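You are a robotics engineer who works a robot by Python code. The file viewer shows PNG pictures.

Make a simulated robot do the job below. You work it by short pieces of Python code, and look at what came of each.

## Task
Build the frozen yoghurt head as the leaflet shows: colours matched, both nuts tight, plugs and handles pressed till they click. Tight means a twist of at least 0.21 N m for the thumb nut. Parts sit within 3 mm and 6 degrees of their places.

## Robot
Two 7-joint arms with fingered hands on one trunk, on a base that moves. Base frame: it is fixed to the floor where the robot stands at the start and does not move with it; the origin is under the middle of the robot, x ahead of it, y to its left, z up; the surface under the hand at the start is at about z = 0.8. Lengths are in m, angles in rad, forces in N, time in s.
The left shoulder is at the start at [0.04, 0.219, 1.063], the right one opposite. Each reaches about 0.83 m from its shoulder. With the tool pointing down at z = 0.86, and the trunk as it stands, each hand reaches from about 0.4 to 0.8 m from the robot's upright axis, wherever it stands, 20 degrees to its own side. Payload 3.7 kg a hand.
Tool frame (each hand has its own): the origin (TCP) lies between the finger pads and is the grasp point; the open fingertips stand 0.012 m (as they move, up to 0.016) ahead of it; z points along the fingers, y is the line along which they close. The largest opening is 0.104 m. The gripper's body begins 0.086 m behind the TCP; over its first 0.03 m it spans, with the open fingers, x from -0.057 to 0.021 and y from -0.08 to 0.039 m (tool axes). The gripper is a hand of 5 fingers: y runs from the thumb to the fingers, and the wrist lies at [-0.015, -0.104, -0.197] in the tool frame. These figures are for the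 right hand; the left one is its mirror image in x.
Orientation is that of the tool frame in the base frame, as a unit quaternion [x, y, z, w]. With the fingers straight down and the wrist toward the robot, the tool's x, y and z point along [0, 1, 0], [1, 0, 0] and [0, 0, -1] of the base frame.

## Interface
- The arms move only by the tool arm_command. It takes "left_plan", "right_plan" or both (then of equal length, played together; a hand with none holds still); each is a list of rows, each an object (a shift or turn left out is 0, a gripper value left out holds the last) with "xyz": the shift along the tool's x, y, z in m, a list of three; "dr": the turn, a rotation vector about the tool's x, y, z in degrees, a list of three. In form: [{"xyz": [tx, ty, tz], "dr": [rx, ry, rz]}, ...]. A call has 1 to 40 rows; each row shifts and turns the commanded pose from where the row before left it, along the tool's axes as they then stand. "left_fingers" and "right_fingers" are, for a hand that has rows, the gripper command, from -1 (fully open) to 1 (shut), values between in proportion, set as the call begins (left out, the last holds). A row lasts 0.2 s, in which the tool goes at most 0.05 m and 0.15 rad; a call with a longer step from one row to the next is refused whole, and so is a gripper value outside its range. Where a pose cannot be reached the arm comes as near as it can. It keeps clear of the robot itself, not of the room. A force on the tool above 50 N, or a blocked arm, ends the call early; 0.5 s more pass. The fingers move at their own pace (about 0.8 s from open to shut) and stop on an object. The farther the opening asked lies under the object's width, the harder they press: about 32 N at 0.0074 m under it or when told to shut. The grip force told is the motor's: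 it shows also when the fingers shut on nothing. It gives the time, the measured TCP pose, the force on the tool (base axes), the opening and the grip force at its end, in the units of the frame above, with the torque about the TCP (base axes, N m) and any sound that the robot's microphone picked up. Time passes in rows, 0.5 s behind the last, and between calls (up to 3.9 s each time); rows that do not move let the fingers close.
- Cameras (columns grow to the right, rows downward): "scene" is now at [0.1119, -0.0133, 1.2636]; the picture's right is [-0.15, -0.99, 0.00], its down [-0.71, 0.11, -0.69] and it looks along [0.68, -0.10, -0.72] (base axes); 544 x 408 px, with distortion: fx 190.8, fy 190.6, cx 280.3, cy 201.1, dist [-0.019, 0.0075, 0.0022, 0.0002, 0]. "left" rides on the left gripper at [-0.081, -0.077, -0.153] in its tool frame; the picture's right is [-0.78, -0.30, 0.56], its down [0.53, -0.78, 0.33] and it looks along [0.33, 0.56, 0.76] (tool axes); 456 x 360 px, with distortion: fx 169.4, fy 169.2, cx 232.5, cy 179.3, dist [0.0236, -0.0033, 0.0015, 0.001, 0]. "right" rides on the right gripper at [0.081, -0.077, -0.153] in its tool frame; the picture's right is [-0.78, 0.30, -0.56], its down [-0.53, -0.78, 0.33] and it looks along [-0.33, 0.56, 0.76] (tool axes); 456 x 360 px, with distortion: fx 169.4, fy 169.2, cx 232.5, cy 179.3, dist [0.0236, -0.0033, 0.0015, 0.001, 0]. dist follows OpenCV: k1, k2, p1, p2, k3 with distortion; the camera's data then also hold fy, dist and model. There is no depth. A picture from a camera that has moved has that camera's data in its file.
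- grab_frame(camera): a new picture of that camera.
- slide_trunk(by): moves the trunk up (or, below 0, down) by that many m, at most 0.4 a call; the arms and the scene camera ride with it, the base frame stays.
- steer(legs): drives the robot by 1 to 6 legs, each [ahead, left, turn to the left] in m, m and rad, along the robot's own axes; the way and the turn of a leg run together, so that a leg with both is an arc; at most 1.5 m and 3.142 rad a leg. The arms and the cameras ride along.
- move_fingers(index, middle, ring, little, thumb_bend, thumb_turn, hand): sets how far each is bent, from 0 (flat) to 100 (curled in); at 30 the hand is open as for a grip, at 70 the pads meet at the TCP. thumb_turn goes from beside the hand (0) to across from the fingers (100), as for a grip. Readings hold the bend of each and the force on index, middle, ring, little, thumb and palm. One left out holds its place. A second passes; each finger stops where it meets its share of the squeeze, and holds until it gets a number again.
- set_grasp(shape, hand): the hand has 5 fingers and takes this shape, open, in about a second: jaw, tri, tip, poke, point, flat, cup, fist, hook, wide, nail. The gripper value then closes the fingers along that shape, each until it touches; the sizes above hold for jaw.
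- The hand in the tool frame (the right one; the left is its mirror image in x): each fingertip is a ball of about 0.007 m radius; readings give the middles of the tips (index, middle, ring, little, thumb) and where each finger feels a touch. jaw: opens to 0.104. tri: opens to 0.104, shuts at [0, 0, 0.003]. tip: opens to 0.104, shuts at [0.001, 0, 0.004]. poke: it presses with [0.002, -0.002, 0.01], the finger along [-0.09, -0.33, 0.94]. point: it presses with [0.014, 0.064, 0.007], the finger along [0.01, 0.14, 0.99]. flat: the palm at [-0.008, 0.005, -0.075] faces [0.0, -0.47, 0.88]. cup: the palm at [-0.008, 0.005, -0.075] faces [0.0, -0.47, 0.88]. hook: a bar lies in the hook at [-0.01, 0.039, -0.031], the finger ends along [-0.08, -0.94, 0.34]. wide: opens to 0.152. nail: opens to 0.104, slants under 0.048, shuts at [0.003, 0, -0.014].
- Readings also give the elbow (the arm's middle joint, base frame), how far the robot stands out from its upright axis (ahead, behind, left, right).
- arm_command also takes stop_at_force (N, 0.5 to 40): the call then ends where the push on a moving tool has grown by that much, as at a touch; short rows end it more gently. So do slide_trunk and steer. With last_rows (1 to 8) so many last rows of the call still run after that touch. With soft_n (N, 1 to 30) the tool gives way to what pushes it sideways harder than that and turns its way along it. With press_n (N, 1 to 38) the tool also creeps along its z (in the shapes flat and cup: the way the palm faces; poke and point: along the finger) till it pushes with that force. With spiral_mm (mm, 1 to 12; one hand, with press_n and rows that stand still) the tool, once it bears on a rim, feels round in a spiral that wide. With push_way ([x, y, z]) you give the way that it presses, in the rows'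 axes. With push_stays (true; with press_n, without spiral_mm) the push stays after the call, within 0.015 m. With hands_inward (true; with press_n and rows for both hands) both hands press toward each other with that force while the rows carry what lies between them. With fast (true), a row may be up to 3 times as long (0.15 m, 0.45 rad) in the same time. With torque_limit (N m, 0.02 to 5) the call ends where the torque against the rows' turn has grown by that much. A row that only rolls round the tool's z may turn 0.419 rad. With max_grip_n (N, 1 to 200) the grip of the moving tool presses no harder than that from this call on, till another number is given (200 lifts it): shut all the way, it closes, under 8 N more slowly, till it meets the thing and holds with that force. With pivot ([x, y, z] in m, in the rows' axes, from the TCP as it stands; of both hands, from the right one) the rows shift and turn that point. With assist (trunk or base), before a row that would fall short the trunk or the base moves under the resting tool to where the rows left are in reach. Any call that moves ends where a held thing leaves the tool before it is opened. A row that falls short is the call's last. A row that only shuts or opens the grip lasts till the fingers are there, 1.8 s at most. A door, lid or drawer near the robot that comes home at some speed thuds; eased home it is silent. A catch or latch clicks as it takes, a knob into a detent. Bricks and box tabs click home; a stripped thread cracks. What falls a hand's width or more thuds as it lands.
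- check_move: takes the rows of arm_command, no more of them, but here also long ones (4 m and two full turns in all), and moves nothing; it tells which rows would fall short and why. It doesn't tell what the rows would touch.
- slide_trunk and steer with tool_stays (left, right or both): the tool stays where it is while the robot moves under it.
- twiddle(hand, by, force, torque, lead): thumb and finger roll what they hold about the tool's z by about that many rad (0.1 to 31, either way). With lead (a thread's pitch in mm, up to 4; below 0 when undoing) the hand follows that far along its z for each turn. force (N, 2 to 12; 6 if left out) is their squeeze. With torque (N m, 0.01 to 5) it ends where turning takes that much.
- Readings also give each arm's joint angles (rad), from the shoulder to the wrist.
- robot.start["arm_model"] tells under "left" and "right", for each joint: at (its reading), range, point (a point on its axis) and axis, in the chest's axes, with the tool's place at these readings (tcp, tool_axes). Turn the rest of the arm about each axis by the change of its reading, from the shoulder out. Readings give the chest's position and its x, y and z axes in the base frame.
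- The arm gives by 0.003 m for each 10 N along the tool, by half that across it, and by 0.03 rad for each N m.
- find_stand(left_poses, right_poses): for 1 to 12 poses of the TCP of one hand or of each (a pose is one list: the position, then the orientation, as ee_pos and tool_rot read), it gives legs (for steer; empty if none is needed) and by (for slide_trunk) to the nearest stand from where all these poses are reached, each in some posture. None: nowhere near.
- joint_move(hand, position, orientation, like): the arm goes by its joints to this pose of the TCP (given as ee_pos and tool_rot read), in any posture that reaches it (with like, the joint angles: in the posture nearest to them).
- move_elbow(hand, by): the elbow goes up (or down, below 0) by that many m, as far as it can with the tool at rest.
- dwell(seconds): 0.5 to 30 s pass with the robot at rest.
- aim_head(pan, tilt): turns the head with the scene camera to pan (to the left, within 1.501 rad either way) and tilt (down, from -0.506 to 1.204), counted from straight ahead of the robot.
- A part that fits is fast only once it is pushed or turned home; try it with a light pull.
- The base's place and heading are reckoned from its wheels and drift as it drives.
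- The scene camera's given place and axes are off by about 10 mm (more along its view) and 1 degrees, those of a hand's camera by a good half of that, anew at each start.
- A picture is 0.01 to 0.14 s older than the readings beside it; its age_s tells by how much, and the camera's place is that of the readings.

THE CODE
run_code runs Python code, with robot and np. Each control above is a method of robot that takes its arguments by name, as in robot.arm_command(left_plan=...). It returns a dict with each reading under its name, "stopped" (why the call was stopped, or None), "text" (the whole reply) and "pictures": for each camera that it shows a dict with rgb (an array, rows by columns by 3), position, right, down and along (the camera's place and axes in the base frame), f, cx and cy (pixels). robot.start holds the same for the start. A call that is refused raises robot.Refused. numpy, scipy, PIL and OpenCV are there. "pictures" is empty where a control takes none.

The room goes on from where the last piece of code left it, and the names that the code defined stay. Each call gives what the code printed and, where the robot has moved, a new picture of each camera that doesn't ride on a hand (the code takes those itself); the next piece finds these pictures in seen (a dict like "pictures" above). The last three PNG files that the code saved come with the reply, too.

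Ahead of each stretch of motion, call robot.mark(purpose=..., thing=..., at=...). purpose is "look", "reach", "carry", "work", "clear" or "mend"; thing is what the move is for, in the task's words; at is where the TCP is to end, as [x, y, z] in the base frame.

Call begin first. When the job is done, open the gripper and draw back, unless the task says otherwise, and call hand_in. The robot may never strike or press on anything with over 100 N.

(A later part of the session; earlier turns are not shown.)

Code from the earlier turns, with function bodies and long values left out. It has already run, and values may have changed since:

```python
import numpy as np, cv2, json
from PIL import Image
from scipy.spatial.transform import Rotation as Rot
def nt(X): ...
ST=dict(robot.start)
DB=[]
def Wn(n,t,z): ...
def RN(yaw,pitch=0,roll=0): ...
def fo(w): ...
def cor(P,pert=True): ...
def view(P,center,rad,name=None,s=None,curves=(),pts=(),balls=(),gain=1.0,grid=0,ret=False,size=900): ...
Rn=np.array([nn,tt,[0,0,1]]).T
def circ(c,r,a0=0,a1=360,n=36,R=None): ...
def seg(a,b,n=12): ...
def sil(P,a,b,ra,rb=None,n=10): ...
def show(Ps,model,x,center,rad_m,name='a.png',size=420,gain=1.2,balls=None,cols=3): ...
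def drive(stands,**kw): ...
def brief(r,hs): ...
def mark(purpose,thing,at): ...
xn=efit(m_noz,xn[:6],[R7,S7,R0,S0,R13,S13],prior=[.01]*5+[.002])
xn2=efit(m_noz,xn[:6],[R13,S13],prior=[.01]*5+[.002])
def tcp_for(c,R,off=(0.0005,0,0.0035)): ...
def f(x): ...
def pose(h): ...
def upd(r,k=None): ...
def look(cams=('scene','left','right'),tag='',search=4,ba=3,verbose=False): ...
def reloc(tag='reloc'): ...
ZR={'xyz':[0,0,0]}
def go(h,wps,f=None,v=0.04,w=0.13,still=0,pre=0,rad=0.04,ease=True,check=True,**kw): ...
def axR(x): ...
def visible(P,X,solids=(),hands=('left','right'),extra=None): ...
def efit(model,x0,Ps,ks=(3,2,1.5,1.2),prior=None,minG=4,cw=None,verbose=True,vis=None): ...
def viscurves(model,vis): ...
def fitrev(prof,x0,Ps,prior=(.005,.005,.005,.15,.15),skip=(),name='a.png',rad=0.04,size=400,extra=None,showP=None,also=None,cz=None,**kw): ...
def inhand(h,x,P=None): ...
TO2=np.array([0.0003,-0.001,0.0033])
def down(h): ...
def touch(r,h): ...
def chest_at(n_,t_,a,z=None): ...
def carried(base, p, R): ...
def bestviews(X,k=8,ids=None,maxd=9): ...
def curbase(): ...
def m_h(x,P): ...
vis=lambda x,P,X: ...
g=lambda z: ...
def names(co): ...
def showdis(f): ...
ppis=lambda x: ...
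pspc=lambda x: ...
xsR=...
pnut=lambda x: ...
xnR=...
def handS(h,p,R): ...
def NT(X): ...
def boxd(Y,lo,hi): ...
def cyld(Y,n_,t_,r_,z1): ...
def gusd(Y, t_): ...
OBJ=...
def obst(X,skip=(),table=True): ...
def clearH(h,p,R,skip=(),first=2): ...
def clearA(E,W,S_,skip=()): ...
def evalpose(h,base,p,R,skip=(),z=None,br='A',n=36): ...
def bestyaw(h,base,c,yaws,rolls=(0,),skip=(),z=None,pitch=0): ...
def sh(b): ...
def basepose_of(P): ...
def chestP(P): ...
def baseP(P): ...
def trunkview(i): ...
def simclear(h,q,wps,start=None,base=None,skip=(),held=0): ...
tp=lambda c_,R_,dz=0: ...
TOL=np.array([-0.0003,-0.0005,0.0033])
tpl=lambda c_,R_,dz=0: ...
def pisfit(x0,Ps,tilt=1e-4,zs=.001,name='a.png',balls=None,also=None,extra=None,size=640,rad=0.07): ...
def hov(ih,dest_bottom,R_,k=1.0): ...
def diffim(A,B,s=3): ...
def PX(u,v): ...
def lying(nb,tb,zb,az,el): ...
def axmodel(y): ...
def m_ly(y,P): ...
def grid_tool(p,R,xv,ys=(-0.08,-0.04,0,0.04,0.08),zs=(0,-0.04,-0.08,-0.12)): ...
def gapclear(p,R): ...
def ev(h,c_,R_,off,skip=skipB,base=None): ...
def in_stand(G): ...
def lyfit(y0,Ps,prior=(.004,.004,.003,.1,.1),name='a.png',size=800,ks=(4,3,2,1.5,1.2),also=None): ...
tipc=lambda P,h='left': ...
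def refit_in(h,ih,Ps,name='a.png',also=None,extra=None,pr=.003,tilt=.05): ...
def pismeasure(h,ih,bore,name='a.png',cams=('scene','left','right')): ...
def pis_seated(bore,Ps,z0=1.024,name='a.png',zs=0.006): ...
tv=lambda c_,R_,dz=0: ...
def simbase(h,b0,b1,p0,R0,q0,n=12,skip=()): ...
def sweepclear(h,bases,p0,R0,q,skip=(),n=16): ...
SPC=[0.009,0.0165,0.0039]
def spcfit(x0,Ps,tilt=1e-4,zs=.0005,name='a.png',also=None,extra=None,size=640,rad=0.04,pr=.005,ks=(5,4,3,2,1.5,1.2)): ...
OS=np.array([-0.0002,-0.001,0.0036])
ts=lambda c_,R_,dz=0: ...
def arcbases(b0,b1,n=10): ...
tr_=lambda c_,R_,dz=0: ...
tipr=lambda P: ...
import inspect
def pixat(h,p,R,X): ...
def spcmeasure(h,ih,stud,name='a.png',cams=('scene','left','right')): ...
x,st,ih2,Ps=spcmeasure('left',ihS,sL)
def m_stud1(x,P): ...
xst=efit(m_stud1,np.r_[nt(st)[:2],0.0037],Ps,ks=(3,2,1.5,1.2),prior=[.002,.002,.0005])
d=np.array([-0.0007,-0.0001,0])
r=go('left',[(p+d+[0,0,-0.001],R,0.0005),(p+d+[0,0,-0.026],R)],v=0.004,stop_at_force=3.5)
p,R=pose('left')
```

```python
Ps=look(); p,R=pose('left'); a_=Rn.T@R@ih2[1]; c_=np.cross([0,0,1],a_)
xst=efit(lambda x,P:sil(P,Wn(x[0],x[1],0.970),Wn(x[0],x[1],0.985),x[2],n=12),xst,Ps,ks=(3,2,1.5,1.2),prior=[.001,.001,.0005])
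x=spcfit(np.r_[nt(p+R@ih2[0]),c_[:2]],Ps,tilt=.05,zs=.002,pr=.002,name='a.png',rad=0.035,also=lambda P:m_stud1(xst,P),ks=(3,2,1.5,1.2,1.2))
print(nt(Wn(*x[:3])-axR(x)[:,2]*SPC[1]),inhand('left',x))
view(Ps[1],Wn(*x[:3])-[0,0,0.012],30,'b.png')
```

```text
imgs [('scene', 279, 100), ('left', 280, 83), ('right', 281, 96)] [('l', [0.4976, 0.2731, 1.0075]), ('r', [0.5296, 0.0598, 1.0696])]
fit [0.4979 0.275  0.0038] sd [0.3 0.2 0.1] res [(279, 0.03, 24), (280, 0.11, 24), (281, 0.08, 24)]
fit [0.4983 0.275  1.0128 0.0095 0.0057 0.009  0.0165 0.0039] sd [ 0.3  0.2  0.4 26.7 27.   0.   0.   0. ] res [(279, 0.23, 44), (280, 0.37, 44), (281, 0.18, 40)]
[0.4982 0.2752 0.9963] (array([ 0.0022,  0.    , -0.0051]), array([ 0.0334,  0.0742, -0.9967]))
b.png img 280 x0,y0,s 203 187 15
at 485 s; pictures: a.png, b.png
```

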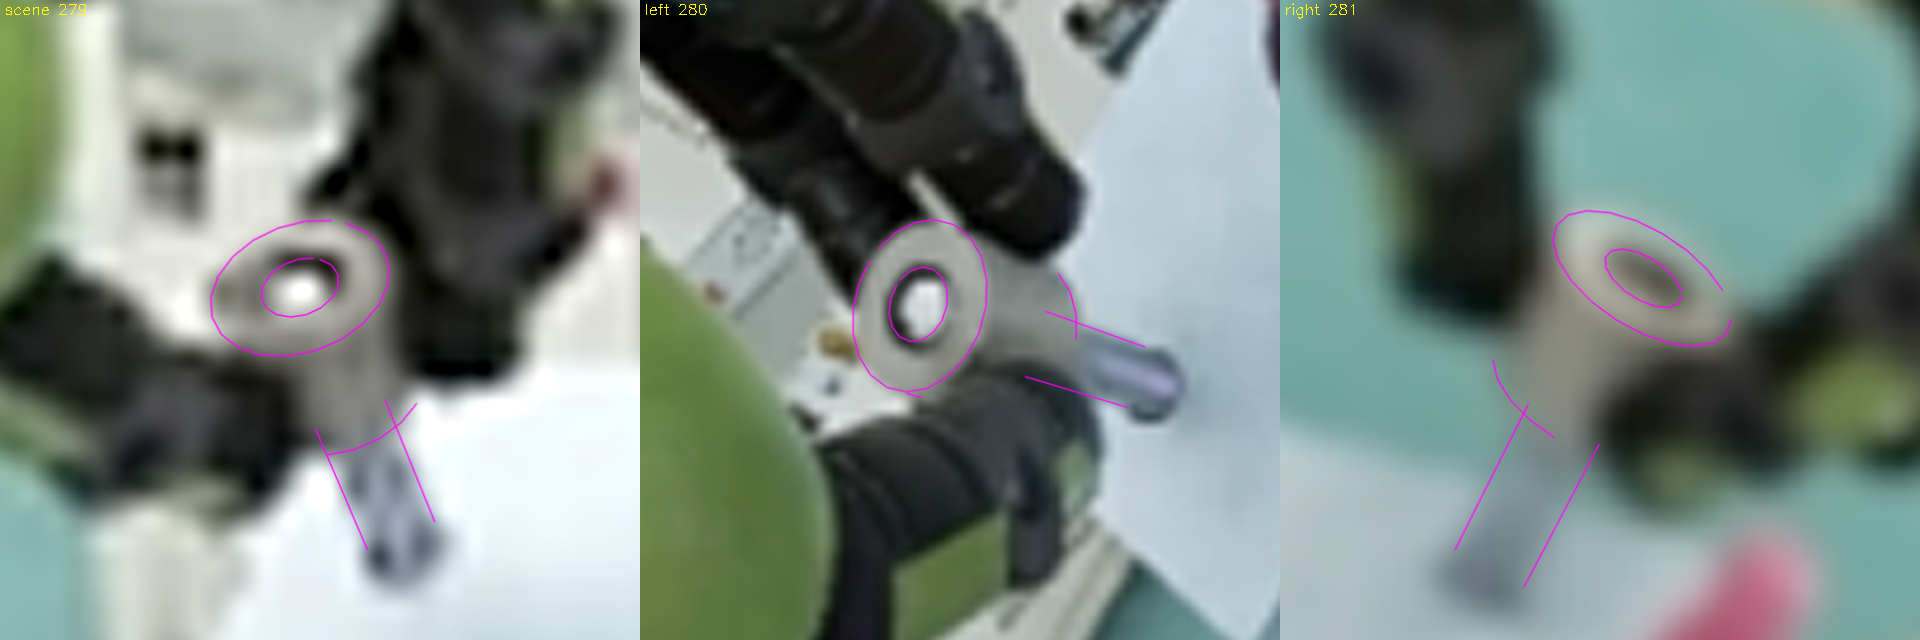

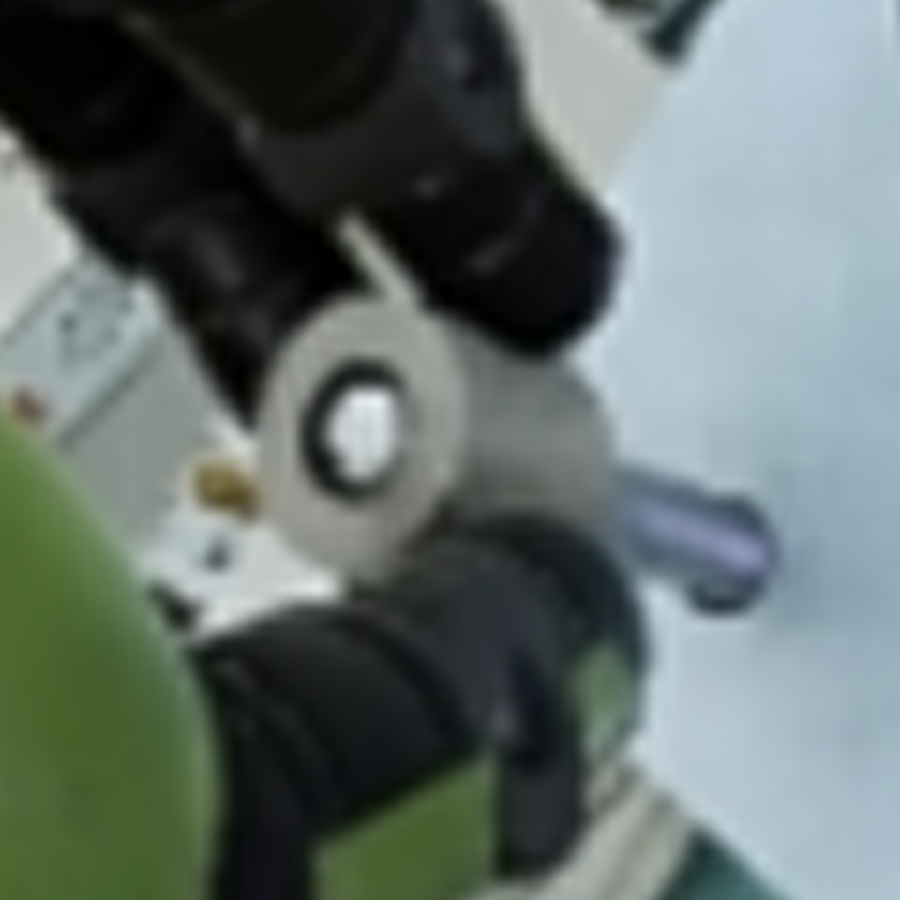

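```python
mark('work','left spacer',Wn(0.498,0.2745,0.981))
def wiggle(h,c_off,rad,n=8,turns=1.0,push=2,extra=1,**kw):
    p,R=pose(h); pts=[np.zeros(3)]+[Rn@np.array([c_off[0]+rad*np.cos(a),c_off[1]+rad*np.sin(a),0]) for a in np.arctan2(c_off[1],c_off[0])+np.linspace(0,2*np.pi*turns,n,endpoint=False)]+[Rn@np.array([c_off[0],c_off[1],0])]
    rows=[{'xyz':[float(v) for v in R.T@(b-a)],'dr':[0,0,0]} for a,b in zip(pts[:-1],pts[1:])]+[ZR]*extra
    r=robot.arm_command(**{h+'_plan':rows},press_n=push,push_way=down(h),**kw); upd(r,{h:1.0}); brief(r,[h]); print('  moved mm',np.round((nt(pose(h)[0])-nt(p))*1000,1),r.get('heard')); return r
r=wiggle('left',(-0.0003,-0.0002),0.0008)
```

```text
t=487.2 stopped: None | 
  left nt [0.4973 0.2732 1.0016] F [0.1, -0.1, 0.5] M [0.0, 0.0, 0.01] w 0.0117 gf 6.2 ff [1.3, 4.1, 0.0, 0.0, 4.1, 0.0]
  moved mm [-0.3  0.  -5.9] None
at 487 s; pictures: scene
```

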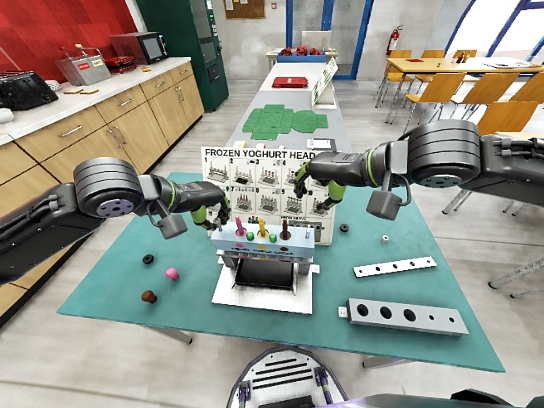

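```python
ih3=inhand('left',x) if False else (np.array([0.0022,0,-0.0051]),np.array([0.0334,0.0742,-0.9967]))
Ps=look(); p,R=pose('left')
x=spcfit(np.r_[nt(p+R@ih3[0]),0,0],Ps,tilt=.02,zs=.003,pr=.001,name='a.png',rad=0.035,also=lambda P:m_stud1(xst,P),ks=(3,2,1.5,1.2,1.2))
print(nt(Wn(*x[:3])-axR(x)[:,2]*SPC[1]),inhand('left',x))
```

```text
imgs [('scene', 282, 100), ('left', 283, 85), ('right', 284, 93)] [('l', [0.4965, 0.273, 1.0019]), ('r', [0.5294, 0.0598, 1.0697])]
fit [ 0.497   0.2747  1.0069 -0.0039 -0.0019  0.009   0.0165  0.0039] sd [ 0.3  0.2  0.4 16.8 17.2  0.   0.   0. ] res [(282, 0.25, 40), (283, 0.22, 42), (284, 0.31, 38)]
[0.497  0.2746 0.9904] (array([ 0.0019, -0.0001, -0.005 ]), array([ 0.0408,  0.062 , -0.9972]))
at 487 s; pictures: a.png
```

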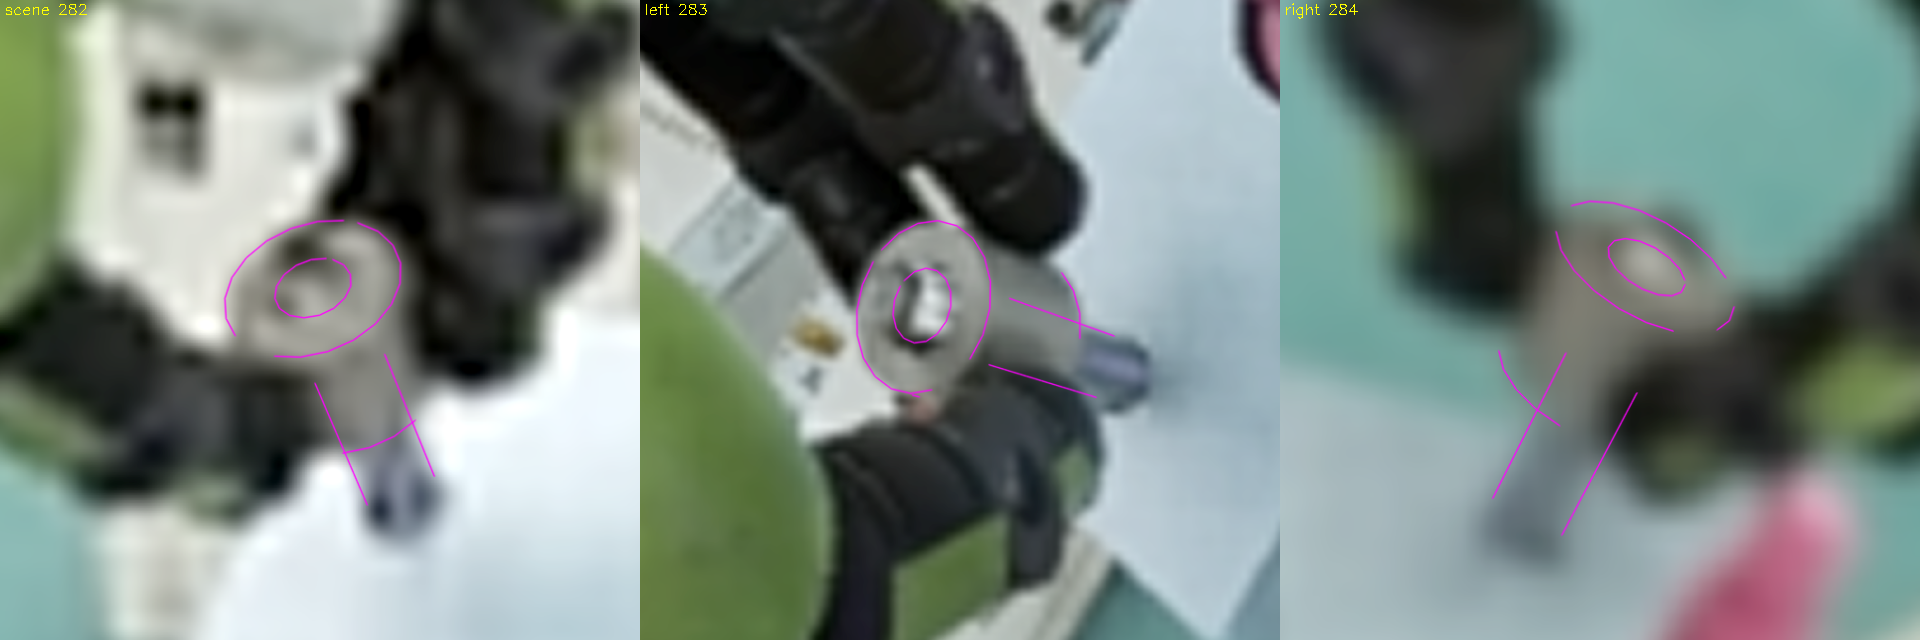

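```python
p,R=pose('left')
r=go('left',[(p+Rn@np.array([0.0003,0,-0.0205]),R)],v=0.005,stop_at_force=3)
mark('clear','left spacer',pose('left')[0]+[0,0,0.06])
r=go('left',[],f=fo(0.030),still=3); print(touch(r,'left'))
Ps=look(); x=spcfit(np.r_[0.4979,0.275,0.9835,0,0],Ps,tilt=.02,zs=.003,pr=.001,name='a.png',rad=0.035,ks=(3,2,1.5,1.2,1.2))
```

```text
t=488.7 stopped: None | 
  left nt [0.497  0.2731 0.9814] F [0.1, -0.9, -0.2] M [0.02, -0.02, 0.0] w 0.0114 gf 5.3 ff [1.3, 3.7, 0.0, 0.0, 4.3, 0.0]
   err mm [ 0.4  0.3 -0. ] deg [ 0.1  0.1 -0. ] q [ 1.14  0.89 -1.05  2.23  1.13 -1.24  0.45]
t=490.1 stopped: None | 
  left nt [0.4972 0.2731 0.9815] F [-0.1, -0.3, 0.3] M [0.02, 0.0, -0.02] w 0.0313 gf 0.0 ff [0.0, 0.0, 0.0, 0.1, 0.1, 0.1]
[]
imgs [('scene', 285, 100), ('left', 286, 78), ('right', 287, 91)] [('l', [0.4971, 0.2728, 0.9813]), ('r', [0.5293, 0.0598, 1.0698])]
fit [ 0.4979  0.2744  0.984  -0.0077  0.0018  0.009   0.0165  0.0039] sd [ 0.3  0.2  0.4 13.8 15.9  0.   0.   0. ] res [(285, 0.25, 71), (286, 0.23, 68), (287, 0.34, 65)]
at 490 s; pictures: scene, a.png
```

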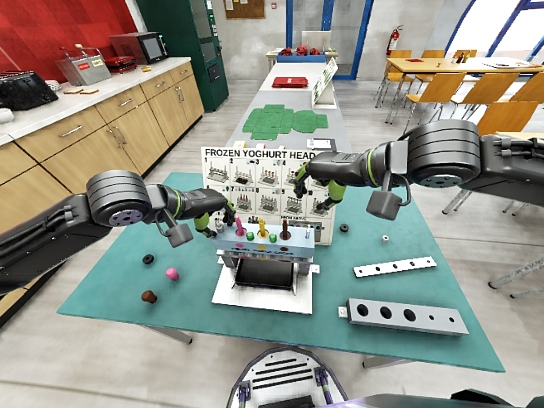

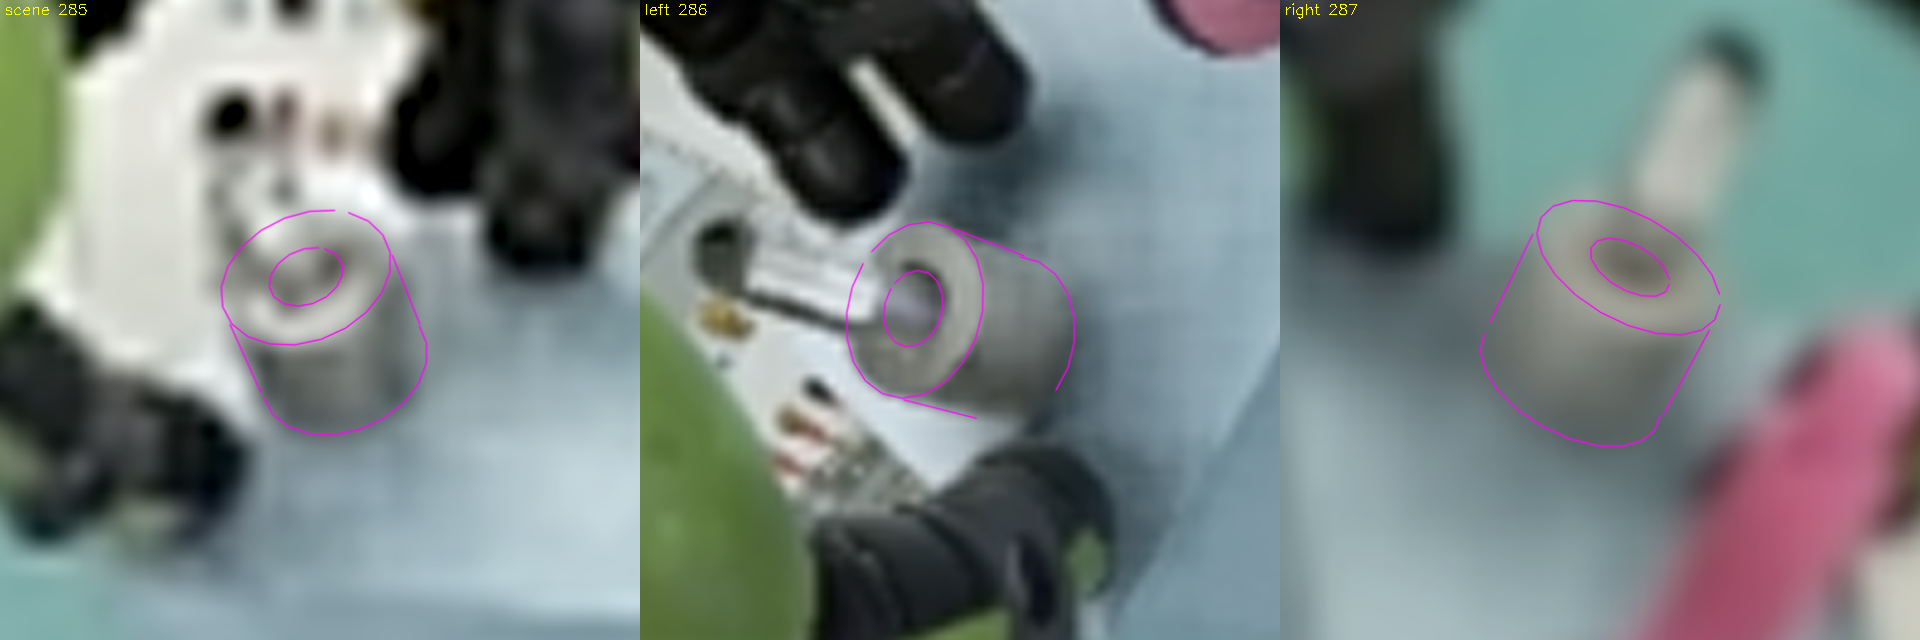

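```python
OBJ['studL']=(0.498,0.275,0.009,1.014)
cb=Wn(0.5345,-0.2145,0.81)
bv=bestviews(cb,10); print([(P['id'],P['cam'],round(float(np.linalg.norm(cor(P)['position']-cb)),3)) for P in bv] if isinstance(bv[0],dict) else bv)
ims=[view(DB[i],cb,int(170*0.15/np.linalg.norm(cor(DB[i])['position']-cb)),size=640) for i in (195,189,260)]
Image.fromarray(np.hstack([cv2.resize(im,(640,640)) for im in ims])).save('a.png')
```

```text
[(0.62, 9, 'right'), (0.72, 11, 'right'), (1.5, 107, 'left'), (1.76, 168, 'right'), (1.78, 3, 'right'), (1.79, 150, 'right'), (1.84, 112, 'right'), (1.96, 280, 'left'), (2.0, 152, 'right'), (2.05, 178, 'right')]
at 490 s; pictures: a.png
```

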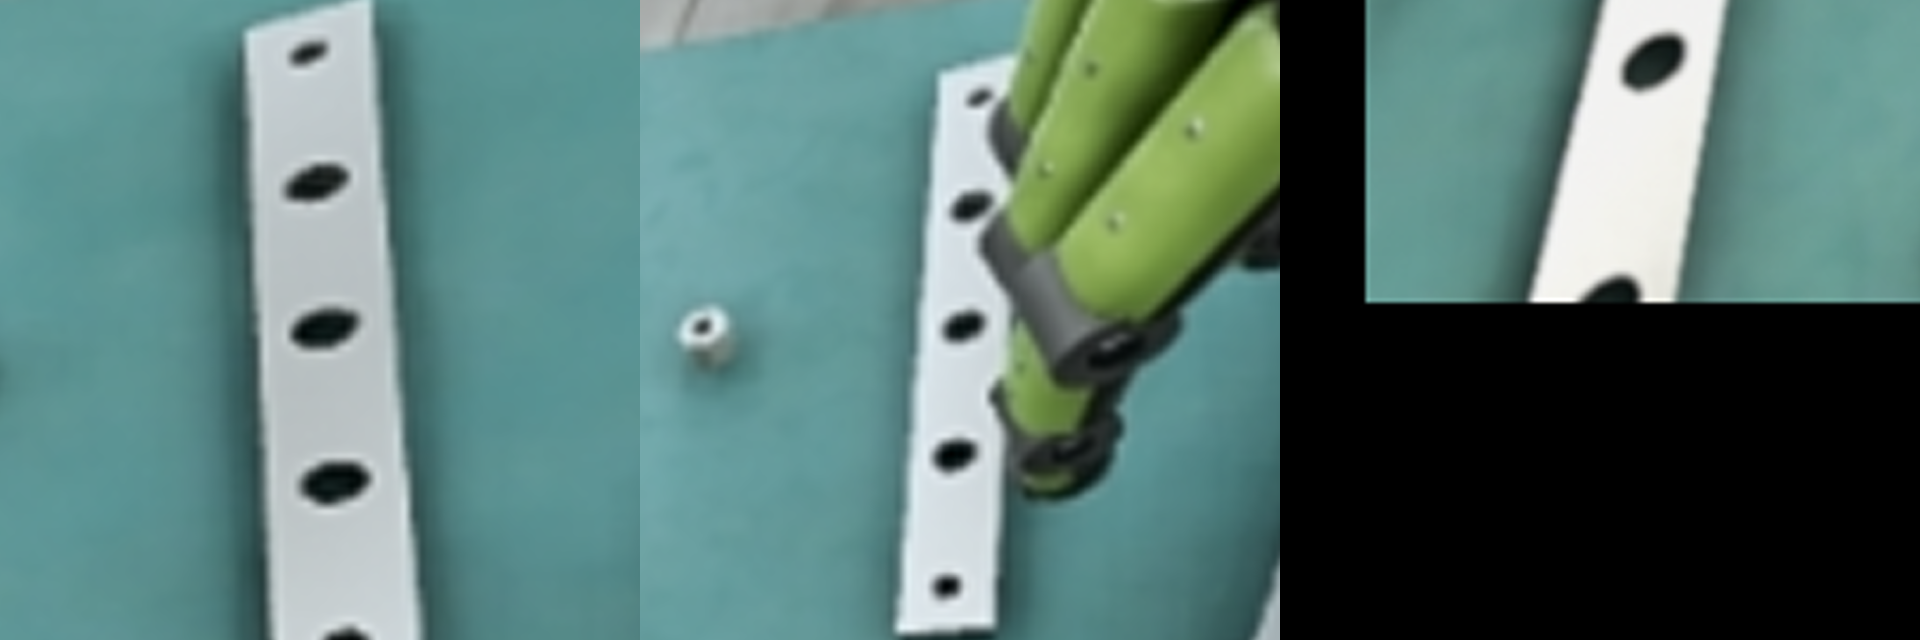

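```python
def barR(x): return Rn@Rot.from_euler('z',x[3]).as_matrix()@Rot.from_rotvec([x[4],x[5],0]).as_matrix()
# x: n,t,ztop,yaw,rx,ry, halfL,halfW,thick,pitch,r_rod,r_stud
def m_bar(x,P,sides=True):
    c=Wn(*x[:3]); R=barR(x); L,W,T,pt,r1,r2=x[6:12]; X=lambda b,a,z=0:c+R@np.array([b,a,z]); cs=[]
    for k in range(-2,3): cs.append(circ(X(0,k*pt),r2 if abs(k)==2 else r1,0,345,20,R))
    cs+=[seg(X(s*W,-L*.96),X(s*W,L*.96),40) for s in(-1,1)]+[seg(X(-W*.8,s*L),X(W*.8,s*L),10) for s in(-1,1)]
    if sides:
        cam=R.T@((cor(P) if not P.get('corr') else P)['position']-c)
        for s in(-1,1):
            if s*cam[0]>0.07: cs.append(seg(X(s*W,-L*.96,-T),X(s*W,L*.96,-T),40))
            if s*cam[1]>L+0.07: cs.append(seg(X(-W*.8,s*L,-T),X(W*.8,s*L,-T),10))
    return cs
def barfit(x0,Ps,prior,name='a.png',rad=0.14,size=640,ks=(4,3,2,1.5,1.2),extra=None,also=None,cen=None,showP=None):
    vis=lambda x,P,X:visible(P,X,[],extra=extra)
    x=efit(m_bar,x0,Ps,prior=prior,vis=vis,ks=ks)
    if name:
        m=viscurves(m_bar,vis); show(showP or Ps,(lambda x,P:m(x,P)+also(P)) if also else m,x,Wn(*x[:3]) if cen is None else cen,rad,name,size=size)
    return x
x0=np.array([0.5345,-0.2145,0.810,np.radians(14.7),0,0,0.122,0.016,0.0085,0.0542,0.0075,0.0042])
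Pb=[DB[i] for i in (195,189,275,272,285,282)]
xbar=barfit(x0,Pb,[.004,.004,.003,.03,1e-5,1e-5,.004,.003,.003,.001,.001,.001])
```

```text
fit [ 0.534  -0.214   0.8101  0.2605 -0.     -0.      0.1257  0.0144  0.0005  0.0542  0.0062  0.0039] sd [0.1 0.2 0.2 0.7 0.  0.  0.2 0.1 0.4 0.1 0.1 0.1] res [(195, 0.14, 250), (189, 0.12, 182), (275, 0.12, 119), (272, 0.14, 150), (285, 0.13, 250), (282, 0.14, 250)]
at 490 s; pictures: a.png
```

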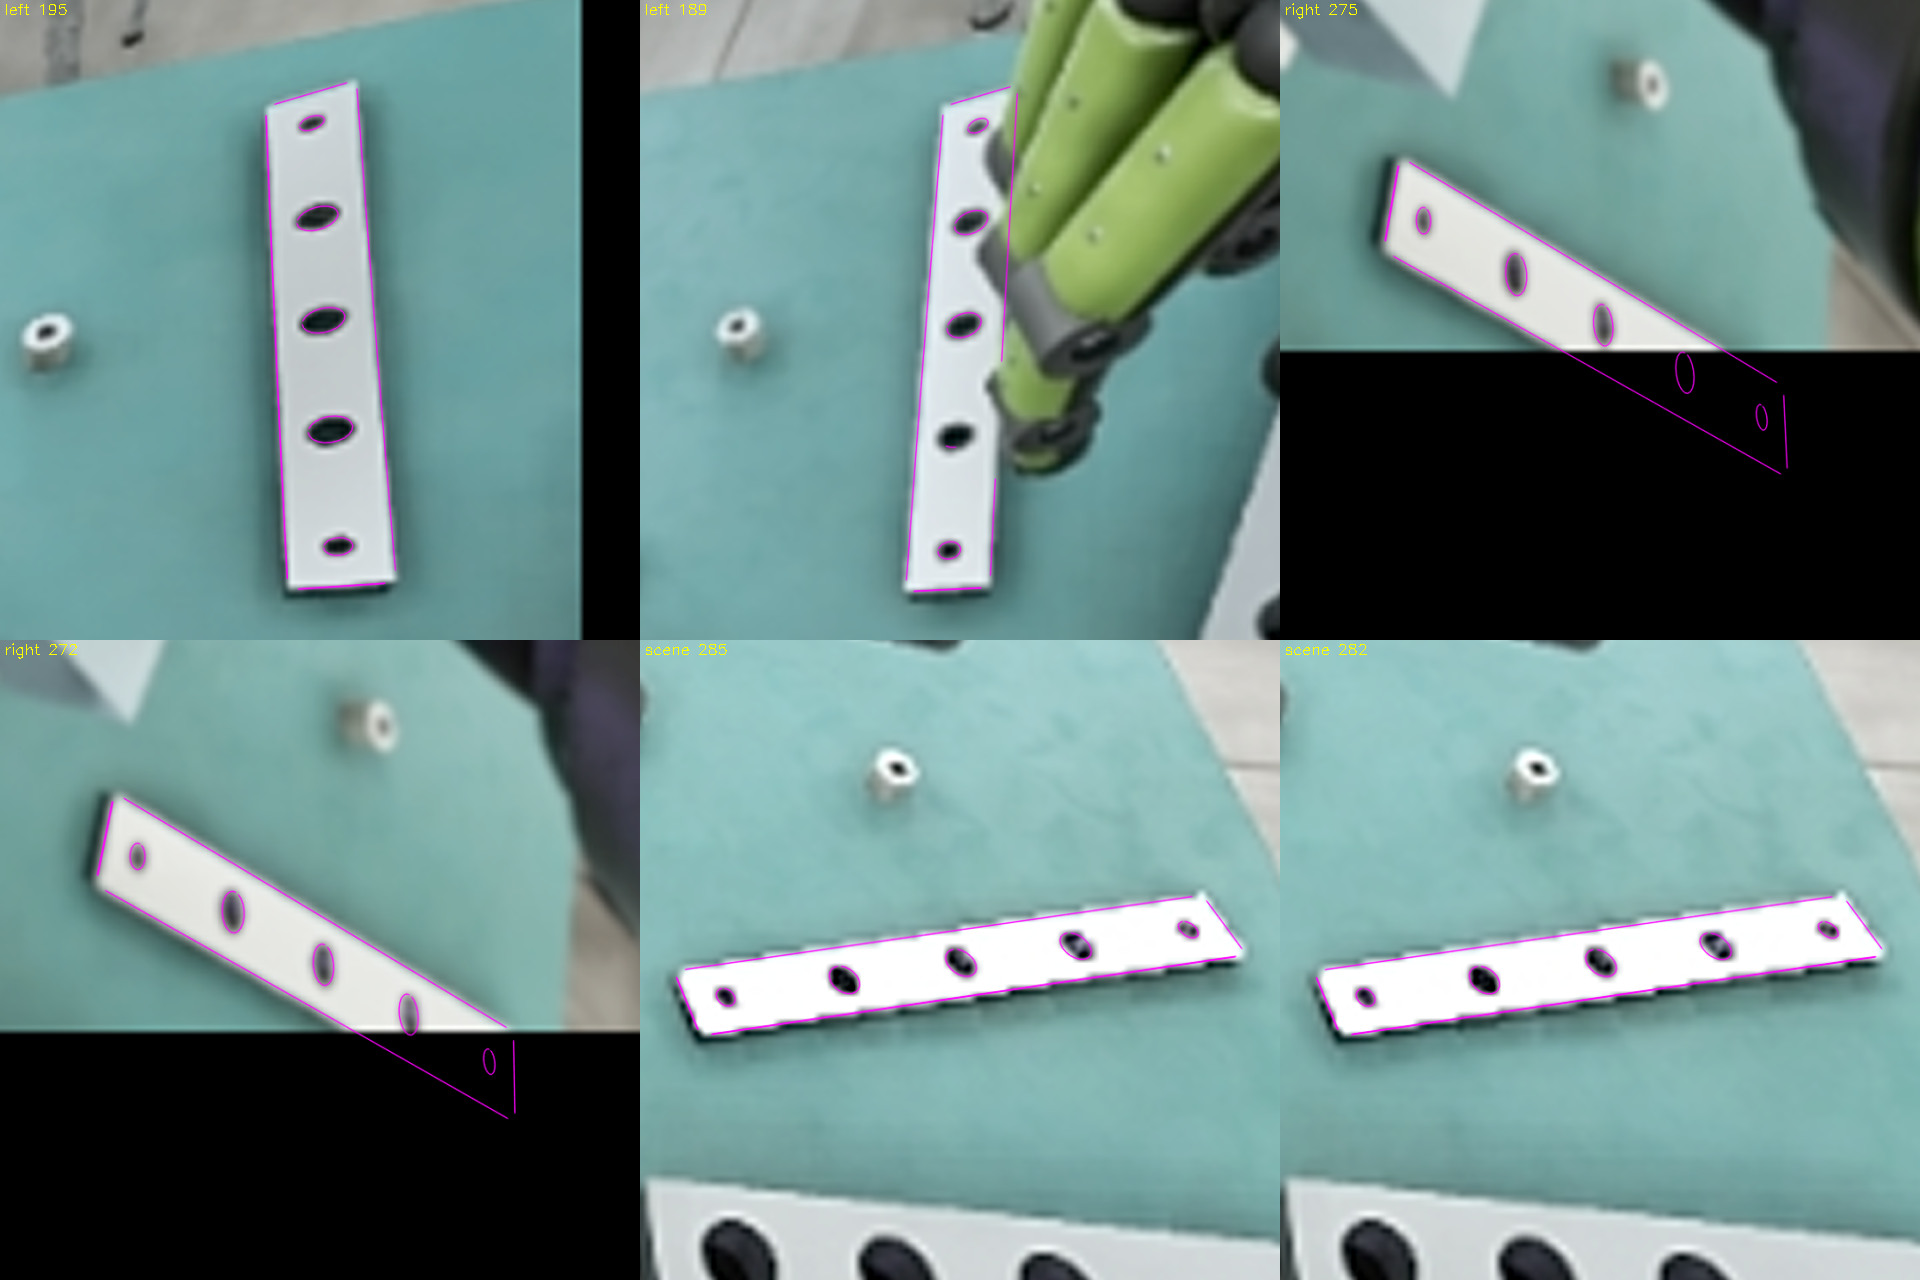

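```python
xbar[8]=0.0085
import time
def score(h,base,c,yaws,z=None,skip=('studL','studR','pinkP','yellowP','brownP','yellowH','pinkH','brownH'),n=18):
    best=(-1,None)
    for yaw in yaws:
        R_=RN(yaw,0); p_=tcp_for(Wn(*c),R_,TO2)
        if clearH(h,p_,R_,skip)[0]<0.004: continue
        o_=[a for a in evalpose(h,base,p_,R_,skip,z=z,n=n) if a[3][1]<1.35]
        if o_:
            a=o_[0]; s=min(a[1],a[2][0]*6,(0.60-a[5])*10)
            if s>best[0]: best=(round(s,2),yaw)
    return best
TASKS=[('right',(0.6298,-0.2065,0.811),(-20,0,20)),('right',(0.503,0.058,1.03),(0,20,40)),('right',(0.534,-0.214,0.809),(14.9,)),('right',(0.5,0.167,1.05),(1.3,)),('right',(0.5,0.167,0.99),(1.3,)),('right',(0.6612,-0.0778,0.811),(0,20,40)),('right',(0.503,0.058,1.0),(-10,)),('right',(0.503,0.058,1.0),(45,)),
 ('left',(0.461,0.535,0.811),(-20,0,20)),('left',(0.498,0.275,1.0),(0,)),('left',(0.498,0.275,1.0),(-55,)),('left',(0.357,0.46,0.83),(-20,0,20)),('left',(0.7176,0.4586,0.83),(-30,-15,0)),('left',(0.5,0.1125,1.06),(-45,-25))]
t0=time.time(); print(ST['chest'] if 'chest' in ST else [k for k in ST if 'chest' in k], curbase())
for base in [(0.0,0.15,0),(0.04,0.15,0),(0.07,0.15,0),(0.04,0.2,0),(0.04,0.2,-8),(0.04,0.12,6)]:
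    print(base,[score(h,base,c,y) for h,c,y in TASKS],round(time.time()-t0,1))
```

```text
['chest position', 'chest axes'] (np.float64(0.11841643856578299), np.float64(0.05814553374110018), np.float64(15.398180886461931))
(0.0, 0.15, 0) [(np.float64(0.74), -20), (np.float64(0.68), 40), (np.float64(0.95), 14.9), (np.float64(0.64), 1.3), (np.float64(0.63), 1.3), (np.float64(0.51), 0), (np.float64(0.59), -10), (np.float64(0.69), 45), (np.float64(0.77), -20), (np.float64(0.52), 0), (np.float64(0.73), -55), (np.float64(0.26), -20), (np.float64(-0.01), 0), (np.float64(0.78), -45)] 0.2
(0.04, 0.15, 0) [(np.float64(0.96), 0), (np.float64(0.52), 40), (np.float64(0.82), 14.9), (np.float64(0.65), 1.3), (np.float64(0.6), 1.3), (np.float64(0.54), 40), (np.float64(0.45), -10), (np.float64(0.52), 45), (np.float64(0.64), -20), (np.float64(0.37), 0), (np.float64(0.56), -55), (np.float64(0.15), -20), (np.float64(0.25), 0), (np.float64(0.71), -45)] 0.4
(0.07, 0.15, 0) [(np.float64(0.96), 20), (np.float64(0.4), 40), (np.float64(0.71), 14.9), (np.float64(0.55), 1.3), (np.float64(0.51), 1.3), (np.float64(0.6), 20), (np.float64(0.34), -10), (np.float64(0.41), 45), (np.float64(0.55), -20), (np.float64(0.26), 0), (np.float64(0.43), -55), (np.float64(0.08), -20), (np.float64(0.46), -15), (np.float64(0.59), -45)] 0.6
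(0.04, 0.2, 0) [(np.float64(0.96), -20), (np.float64(0.5), 40), (np.float64(0.93), 14.9), (np.float64(0.54), 1.3), (np.float64(0.5), 1.3), (np.float64(0.51), 20), (np.float64(0.39), -10), (np.float64(0.51), 45), (np.float64(0.53), -20), (np.float64(0.43), 0), (np.float64(0.57), -55), (np.float64(0.07), -20), (np.float64(0.31), -15), (np.float64(0.67), -45)] 0.9
(0.04, 0.2, -8) [(np.float64(0.7), -20), (np.float64(0.63), 40), (np.float64(0.95), 14.9), (np.float64(0.65), 1.3), (np.float64(0.61), 1.3), (np.float64(0.48), 0), (np.float64(0.51), -10), (np.float64(0.64), 45), (np.float64(0.45), -20), (np.float64(0.31), 0), (np.float64(0.44), -55), (-1, None), (np.float64(0.45), -30), (np.float64(0.68), -45)] 1.1
(0.04, 0.12, 6) [(np.float64(0.96), 20), (np.float64(0.44), 40), (np.float64(0.69), 14.9), (np.float64(0.63), 1.3), (np.float64(0.6), 1.3), (np.float64(0.49), 40), (np.float64(0.41), -10), (np.float64(0.45), 45), (np.float64(0.78), -20), (np.float64(0.44), 0), (np.float64(0.66), -55), (np.float64(0.27), -20), (np.float64(0.1), 0), (np.float64(0.75), -45)] 1.4
at 490 s; pictures: none, as the robot has not moved
```

```python
print(ST['chest position'],[ (k,ST[k]) for k in ST if 'trunk' in k])
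TASKS[11]=('left',(0.357,0.46,0.83),(-50,-35,-20,0,20)); TASKS[12]=('left',(0.7176,0.4586,0.83),(-30,-15,-5,5))
res=[]
for z in (1.06,1.11,1.16,1.2):
  for n_ in (-0.02,0.01,0.04):
    for t_ in (0.11,0.15,0.19):
        for a in (-5,2,9):
            s=[float(score(h,(n_,t_,a),c,y,z=z,n=12)[0]) for h,c,y in TASKS]; res.append((min(s),min(s[:11]),z,n_,t_,a,s))
for r_ in sorted(res,reverse=True)[:8]: print(r_)
print()
for r_ in sorted(res,key=lambda a:-a[1])[:5]: print(r_)
```

```text
[0.1192, 0.0277, 1.1656] [('trunk travel left (down, up)', [-0.403, 0.068])]
(0.33, 0.44, 1.06, 0.01, 0.11, -5, [0.88, 0.89, 0.83, 0.44, 0.45, 0.46, 0.53, 0.86, 0.67, 0.49, 0.71, 0.36, 0.33, 0.85])
(0.33, 0.4, 1.16, 0.04, 0.15, 2, [0.96, 0.49, 0.78, 0.6, 0.58, 0.52, 0.42, 0.5, 0.65, 0.4, 0.59, 0.34, 0.33, 0.74])
(0.31, 0.31, 1.11, 0.04, 0.11, -5, [0.96, 0.68, 0.74, 0.47, 0.46, 0.48, 0.56, 0.67, 0.53, 0.31, 0.53, 0.32, 0.42, 0.64])
(0.3, 0.45, 1.11, 0.01, 0.15, -5, [0.79, 0.78, 0.94, 0.57, 0.57, 0.48, 0.59, 0.77, 0.6, 0.45, 0.64, 0.3, 0.3, 0.82])
(0.3, 0.45, 1.06, 0.04, 0.11, 2, [0.96, 0.65, 0.6, 0.51, 0.56, 0.64, 0.45, 0.62, 0.6, 0.48, 0.69, 0.34, 0.3, 0.84])
(0.29, 0.42, 1.11, 0.01, 0.11, -5, [0.87, 0.81, 0.87, 0.45, 0.45, 0.49, 0.57, 0.8, 0.71, 0.42, 0.65, 0.39, 0.29, 0.75])
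(0.29, 0.36, 1.2, 0.04, 0.19, 2, [0.95, 0.45, 0.95, 0.5, 0.49, 0.54, 0.36, 0.48, 0.64, 0.44, 0.59, 0.33, 0.29, 0.65])
(0.29, 0.29, 1.2, 0.04, 0.15, -5, [0.82, 0.58, 0.95, 0.58, 0.57, 0.52, 0.52, 0.6, 0.65, 0.29, 0.47, 0.35, 0.4, 0.6])

(-1.0, 0.54, 1.2, -0.02, 0.11, 9, [0.82, 0.63, 0.93, 0.59, 0.63, 0.54, 0.54, 0.65, 0.96, 0.72, 0.97, 0.76, -1.0, 0.66])
(-1.0, 0.53, 1.2, -0.02, 0.15, 9, [0.74, 0.6, 0.95, 0.6, 0.65, 0.54, 0.53, 0.62, 0.96, 0.75, 0.94, 0.67, -1.0, 0.55])
(-1.0, 0.52, 1.16, -0.02, 0.15, 9, [0.87, 0.62, 0.93, 0.57, 0.62, 0.57, 0.52, 0.63, 0.96, 0.76, 0.94, 0.61, -1.0, 0.54])
(0.05, 0.52, 1.16, 0.01, 0.15, 2, [0.92, 0.61, 0.9, 0.61, 0.65, 0.52, 0.53, 0.62, 0.75, 0.52, 0.72, 0.43, 0.05, 0.74])
(-0.1, 0.51, 1.11, -0.02, 0.19, 2, [0.65, 0.78, 0.95, 0.6, 0.65, 0.51, 0.56, 0.77, 0.71, 0.66, 0.9, 0.39, -0.1, 0.57])
at 490 s; pictures: none, as the robot has not moved
```

```python
B10=(0.04,0.15,2.0)
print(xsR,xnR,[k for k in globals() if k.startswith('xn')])
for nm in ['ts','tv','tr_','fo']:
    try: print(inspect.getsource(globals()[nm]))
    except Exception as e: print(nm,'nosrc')
cS=Wn(xsR[0],xsR[1],0.8113); cNL=Wn(0.461,0.535,0.8115)
RS=RN(5,0); RNL=RN(-22,0)
pS,RS0=carried(B10,tcp_for(cS+[0,0,0.075],RS,OS),RS); pN,RN0=carried(B10,tcp_for(cNL+[0,0,0.10],RNL,TOL),RNL)
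print(nt(pS),nt(pN))
ql=np.array(ST['left_joint angles']); qr=np.array(ST['right_joint angles']); p,R=pose('right'); pl,Rl=pose('left')
wl=[(pl+[0,0,0.06],Rl,0.015),(Wn(0.51,0.38,1.04),RN(-15,0)),(pN,RN0)]
wr=[(Wn(0.57,-0.08,1.05),RN(40,6)),(pS,RS0)]
ql1=simclear('left',ql,wl,skip=('studL',)); qr1=simclear('right',qr,wr)
bs=arcbases(curbase(),B10)
sweepclear('left',bs,pN,RN0,ql1,n=2); sweepclear('right',bs,pS,RS0,qr1,n=2)
```

```text
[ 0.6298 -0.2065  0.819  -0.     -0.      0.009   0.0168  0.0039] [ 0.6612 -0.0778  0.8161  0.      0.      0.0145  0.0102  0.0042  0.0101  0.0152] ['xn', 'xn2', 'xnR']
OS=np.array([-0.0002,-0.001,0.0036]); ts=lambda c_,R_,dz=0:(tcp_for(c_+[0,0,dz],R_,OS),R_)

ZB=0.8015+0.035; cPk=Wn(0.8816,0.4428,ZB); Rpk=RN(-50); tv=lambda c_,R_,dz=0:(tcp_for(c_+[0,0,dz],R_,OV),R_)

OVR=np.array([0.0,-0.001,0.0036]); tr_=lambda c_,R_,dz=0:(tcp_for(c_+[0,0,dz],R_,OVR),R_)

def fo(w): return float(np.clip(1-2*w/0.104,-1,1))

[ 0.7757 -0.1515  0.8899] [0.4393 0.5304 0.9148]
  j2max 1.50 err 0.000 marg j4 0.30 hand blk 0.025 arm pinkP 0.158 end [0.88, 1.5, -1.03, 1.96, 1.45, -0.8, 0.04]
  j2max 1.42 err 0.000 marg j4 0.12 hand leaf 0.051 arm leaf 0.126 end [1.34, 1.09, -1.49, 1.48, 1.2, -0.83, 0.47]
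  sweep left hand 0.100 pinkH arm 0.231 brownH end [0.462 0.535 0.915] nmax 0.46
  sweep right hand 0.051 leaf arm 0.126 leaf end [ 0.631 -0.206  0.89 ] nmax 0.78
at 490 s; pictures: none, as the robot has not moved
```

```python
print(xn,xn2)
for yaw in (-40,-22,-5,10,25):
    R_=RN(yaw,0)
    wl=[(pl+[0,0,0.06],Rl,0.015),(Wn(0.51,0.42,1.03),RN((yaw-30)/2,0)),(tcp_for(cNL+[0,0,0.09],R_,TOL),R_),(tcp_for(cNL,R_,TOL),R_)]
    print('L',yaw,end=''); simclear('left',ql,wl,skip=('studL',))
for yaw in (5,20,35,50):
    R_=RN(yaw,0)
    wr=[(Wn(0.58,-0.10,1.04),RN((yaw+58)/2,6)),ts(cS,R_,0.09),ts(cS,R_)]
    print('R',yaw,end=''); simclear('right',qr,wr)
```

```text
[ 0.3967 -0.0912  0.8523  0.0011  0.0549  0.0053] [ 0.3971 -0.092   0.8519  0.001   0.0549  0.0053]
L -40  j2max 1.29 err 0.000 marg j4 0.30 hand blk 0.025 arm pinkP 0.158 end [0.73, 1.22, -0.98, 1.52, 1.85, -0.91, -0.97]
L -22  j2max 1.37 err 0.000 marg j4 0.30 hand blk 0.025 arm brownH 0.153 end [0.73, 1.3, -1.05, 1.67, 1.62, -0.69, -0.48]
L -5  j2max 1.40 err 0.000 marg j4 0.30 hand blk 0.025 arm brownH 0.138 end [0.74, 1.34, -1.11, 1.79, 1.21, -0.62, 0.16]
L 10  j2max 1.40 err 0.000 marg j4 0.30 hand blk 0.025 arm brownH 0.127 end [0.74, 1.33, -1.13, 1.88, 0.86, -0.72, 0.69]
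L 25  j2max 1.36 err 0.000 marg j4 0.30 hand blk 0.025 arm brownH 0.120 end [0.75, 1.29, -1.15, 1.94, 0.66, -0.91, 1.08]
R 5  j2max 1.54 err 0.000 marg j4 0.11 hand table 0.026 arm table 0.161 end [1.16, 1.43, -1.67, 2.01, 0.61, -0.79, 1.22]
R 20  j2max 1.57 err 0.000 marg j4 0.12 hand table 0.026 arm table 0.161 end [1.17, 1.46, -1.68, 1.95, 0.82, -0.59, 0.81]
R 35  j2max 1.58 err 0.000 marg j4 0.12 hand table 0.026 arm table 0.161 end [1.18, 1.47, -1.67, 1.86, 1.25, -0.48, 0.19]
R 50  j2max 1.56 err 0.000 marg j4 0.12 hand table 0.026 arm table 0.161 end [1.17, 1.45, -1.64, 1.75, 1.75, -0.51, -0.49]
at 490 s; pictures: none, as the robot has not moved
```

```python
RNL=RN(-35,0)
pN,RN0=carried(B10,Wn(0.485,0.43,1.02),RN(-36,0)); print(nt(pN))
wl=[(pl+[0,0,0.06],Rl,0.02),(pN,RN0)]
ql1=simclear('left',ql,wl,skip=('studL',))
sweepclear('left',bs,pN,RN0,ql1,n=2); sweepclear('right',bs,p,R,qr,n=2)
c0,R0b=chest_at(*curbase()); c1,R1b=chest_at(*B10); p1=c1+R1b@R0b.T@(p-c0); R1=R1b@R0b.T@R
for yaw in (0,15,30):
    R_=RN(yaw,0); wr=[(Wn(0.56,-0.10,1.03),RN((yaw+45)/2,6)),ts(cS,R_,0.09),ts(cS,R_)]
    print('R',yaw,end=''); simclear('right',qr,wr,start=(p1,R1),base=B10)
wl2=[(tcp_for(cNL+[0,0,0.09],RNL,TOL),RNL),(tcp_for(cNL,RNL,TOL),RNL)]
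simclear('left',ql1,wl2,start=(Wn(0.485,0.43,1.02),RN(-36,0)),base=B10)
```

```text
[0.4864 0.4336 1.02  ]
  j2max 1.21 err 0.000 marg j4 0.30 hand blk 0.025 arm pinkP 0.158 end [1.16, 1.21, -0.9, 1.98, 1.51, -1.24, 0.06]
  sweep left hand 0.123 studL arm 0.255 studL end [0.485 0.43  1.02 ] nmax 0.49
  sweep right hand 0.041 studR arm 0.205 studR end [0.44  0.056 1.07 ] nmax 0.53
R 0  j2max 1.21 err 0.000 marg j4 0.12 hand table 0.026 arm table 0.161 end [1.21, 1.02, -1.53, 1.41, 1.02, -0.71, 0.67]
R 15  j2max 1.21 err 0.000 marg j4 0.12 hand table 0.026 arm table 0.161 end [1.2, 1.03, -1.51, 1.32, 1.36, -0.63, 0.13]
R 30  j2max 1.21 err 0.000 marg j4 0.12 hand table 0.026 arm table 0.161 end [1.17, 1.0, -1.44, 1.19, 1.72, -0.69, -0.45]
  j2max 1.45 err 0.000 marg j4 0.53 hand table 0.026 arm table 0.161 end [0.71, 1.37, -1.1, 1.75, 1.63, -0.63, -0.45]
at 490 s; pictures: none, as the robot has not moved
```

```python
pN,RN0=carried(B10,Wn(0.49,0.41,1.03),RN(-46,0))
wl=[(pl+[0,0,0.06],Rl,0.02),(pN,RN0)]
ql1=simclear('left',ql,wl,skip=('studL',))
RNL=RN(-52,0); wl2=[(tcp_for(cNL+[0,0,0.06],RNL,TOL),RNL),(tcp_for(cNL,RNL,TOL),RNL)]
simclear('left',ql1,wl2,start=(Wn(0.49,0.41,1.03),RN(-46,0)),base=B10)
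mark('clear','left spacer',pN)
r=go('left',wl,v=0.025)
mark('reach','right spacer',cS)
r=drive([B10]); Ps=reloc()
```

```text
j2max 1.13 err 0.000 marg j4 0.30 hand blk 0.025 arm pinkP 0.158 end [1.2, 1.13, -0.9, 1.92, 1.6, -1.29, -0.11]
  j2max 1.36 err 0.000 marg j4 0.60 hand table 0.026 arm table 0.161 end [0.7, 1.31, -1.01, 1.61, 1.88, -0.83, -0.94]
t=492.6 stopped: None | 
  left nt [0.4958 0.416  1.0296] F [-0.2, 0.1, 0.1] M [0.01, 0.02, 0.03] w 0.0313 gf 0.0 ff [0.0, 0.1, 0.0, 0.0, 0.0, 0.1]
   err mm [-0.2  1.3 -0.7] deg [-0.1 -0.5  0.6] q [ 1.17  1.13 -0.87  1.94  1.58 -1.29 -0.09]
legs [[-0.064  0.103 -0.234]]
t=494.4 stopped: None | 
  left nt [0.4894 0.4111 1.0294] F [-0.1, 0.0, 0.6] M [0.02, 0.0, -0.01] w 0.0313 gf 0.0 ff [0.1, 0.0, 0.1, 0.0, 0.0, 0.0]
  right nt [0.4391 0.058  1.0702] F [-0.7, -0.7, 0.0] M [0.03, -0.01, 0.03] w 0.0345 gf 0.1 ff [0.0, 0.0, 0.0, 0.1, 0.1, 0.0]
base nt [0.0397 0.1498 0.    ] 1.7044895828352566
BA pts 240 obs 21445 median px 0.11 >1.5px 4
  scene [-3.5 -2.1 13.6] [ 0.22 -1.18  0.44] sd [0.2 0.2 0.3] [0.02 0.02 0.02]
  left [-1.  -2.6 16.5] [-0.58  0.56 -0.13] sd [0.2 0.2 0.2] [0.02 0.02 0.02]
  right [ -0.8  -4.2 -13.3] [0.09 0.09 0.68] sd [0.2 0.2 0.2] [0.02 0.02 0.02]
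  stop 9 [ 0.0107  0.0024 -0.0754] sd [0.0002 0.0004 0.0005]
  stop 10 [ 0.0105  0.0022 -0.0776] sd [0.0004 0.0007 0.0011]
imgs [288, 289, 290] [88, 107, 51] [20, 7, 15] drift [-0.0002 -0.0002 -0.0022] base nt [0.0399 0.1495 0.    ] 1.579152695095318
at 494 s; pictures: scene
```

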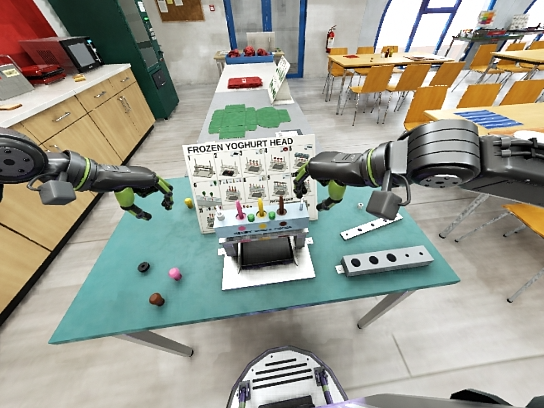

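```python
bv=bestviews(Wn(0.461,0.535,0.816),8); print(bv)
Pn=[DB[i] for _,i,_ in bv[:4]]+[DB[289],DB[288]]
xnL=fitrev(pnut,np.r_[0.461,0.535,xnR[2:]],Pn,prior=[.004,.004,.001,1e-5,1e-5,.001,.001,.001,.0005,.0002],name='a.png',rad=0.03,size=500)
```

```text
[(1.26, 210, 'left'), (1.36, 212, 'left'), (1.36, 214, 'left'), (1.45, 77, 'right'), (1.49, 130, 'left'), (1.49, 132, 'left'), (1.49, 135, 'left'), (1.49, 138, 'left')]
fit [0.4604 0.5363 0.8163 0.     0.     0.0138 0.0084 0.006  0.0099 0.0152] sd [0.1 0.1 0.2 0.  0.  0.1 0.3 0.2 0.3 0.2] res [(210, 0.58, 56), (212, 0.48, 59), (214, 0.39, 58), (77, 0.34, 58), (289, 0.45, 61), (288, 0.18, 87)]
at 494 s; pictures: a.png
```

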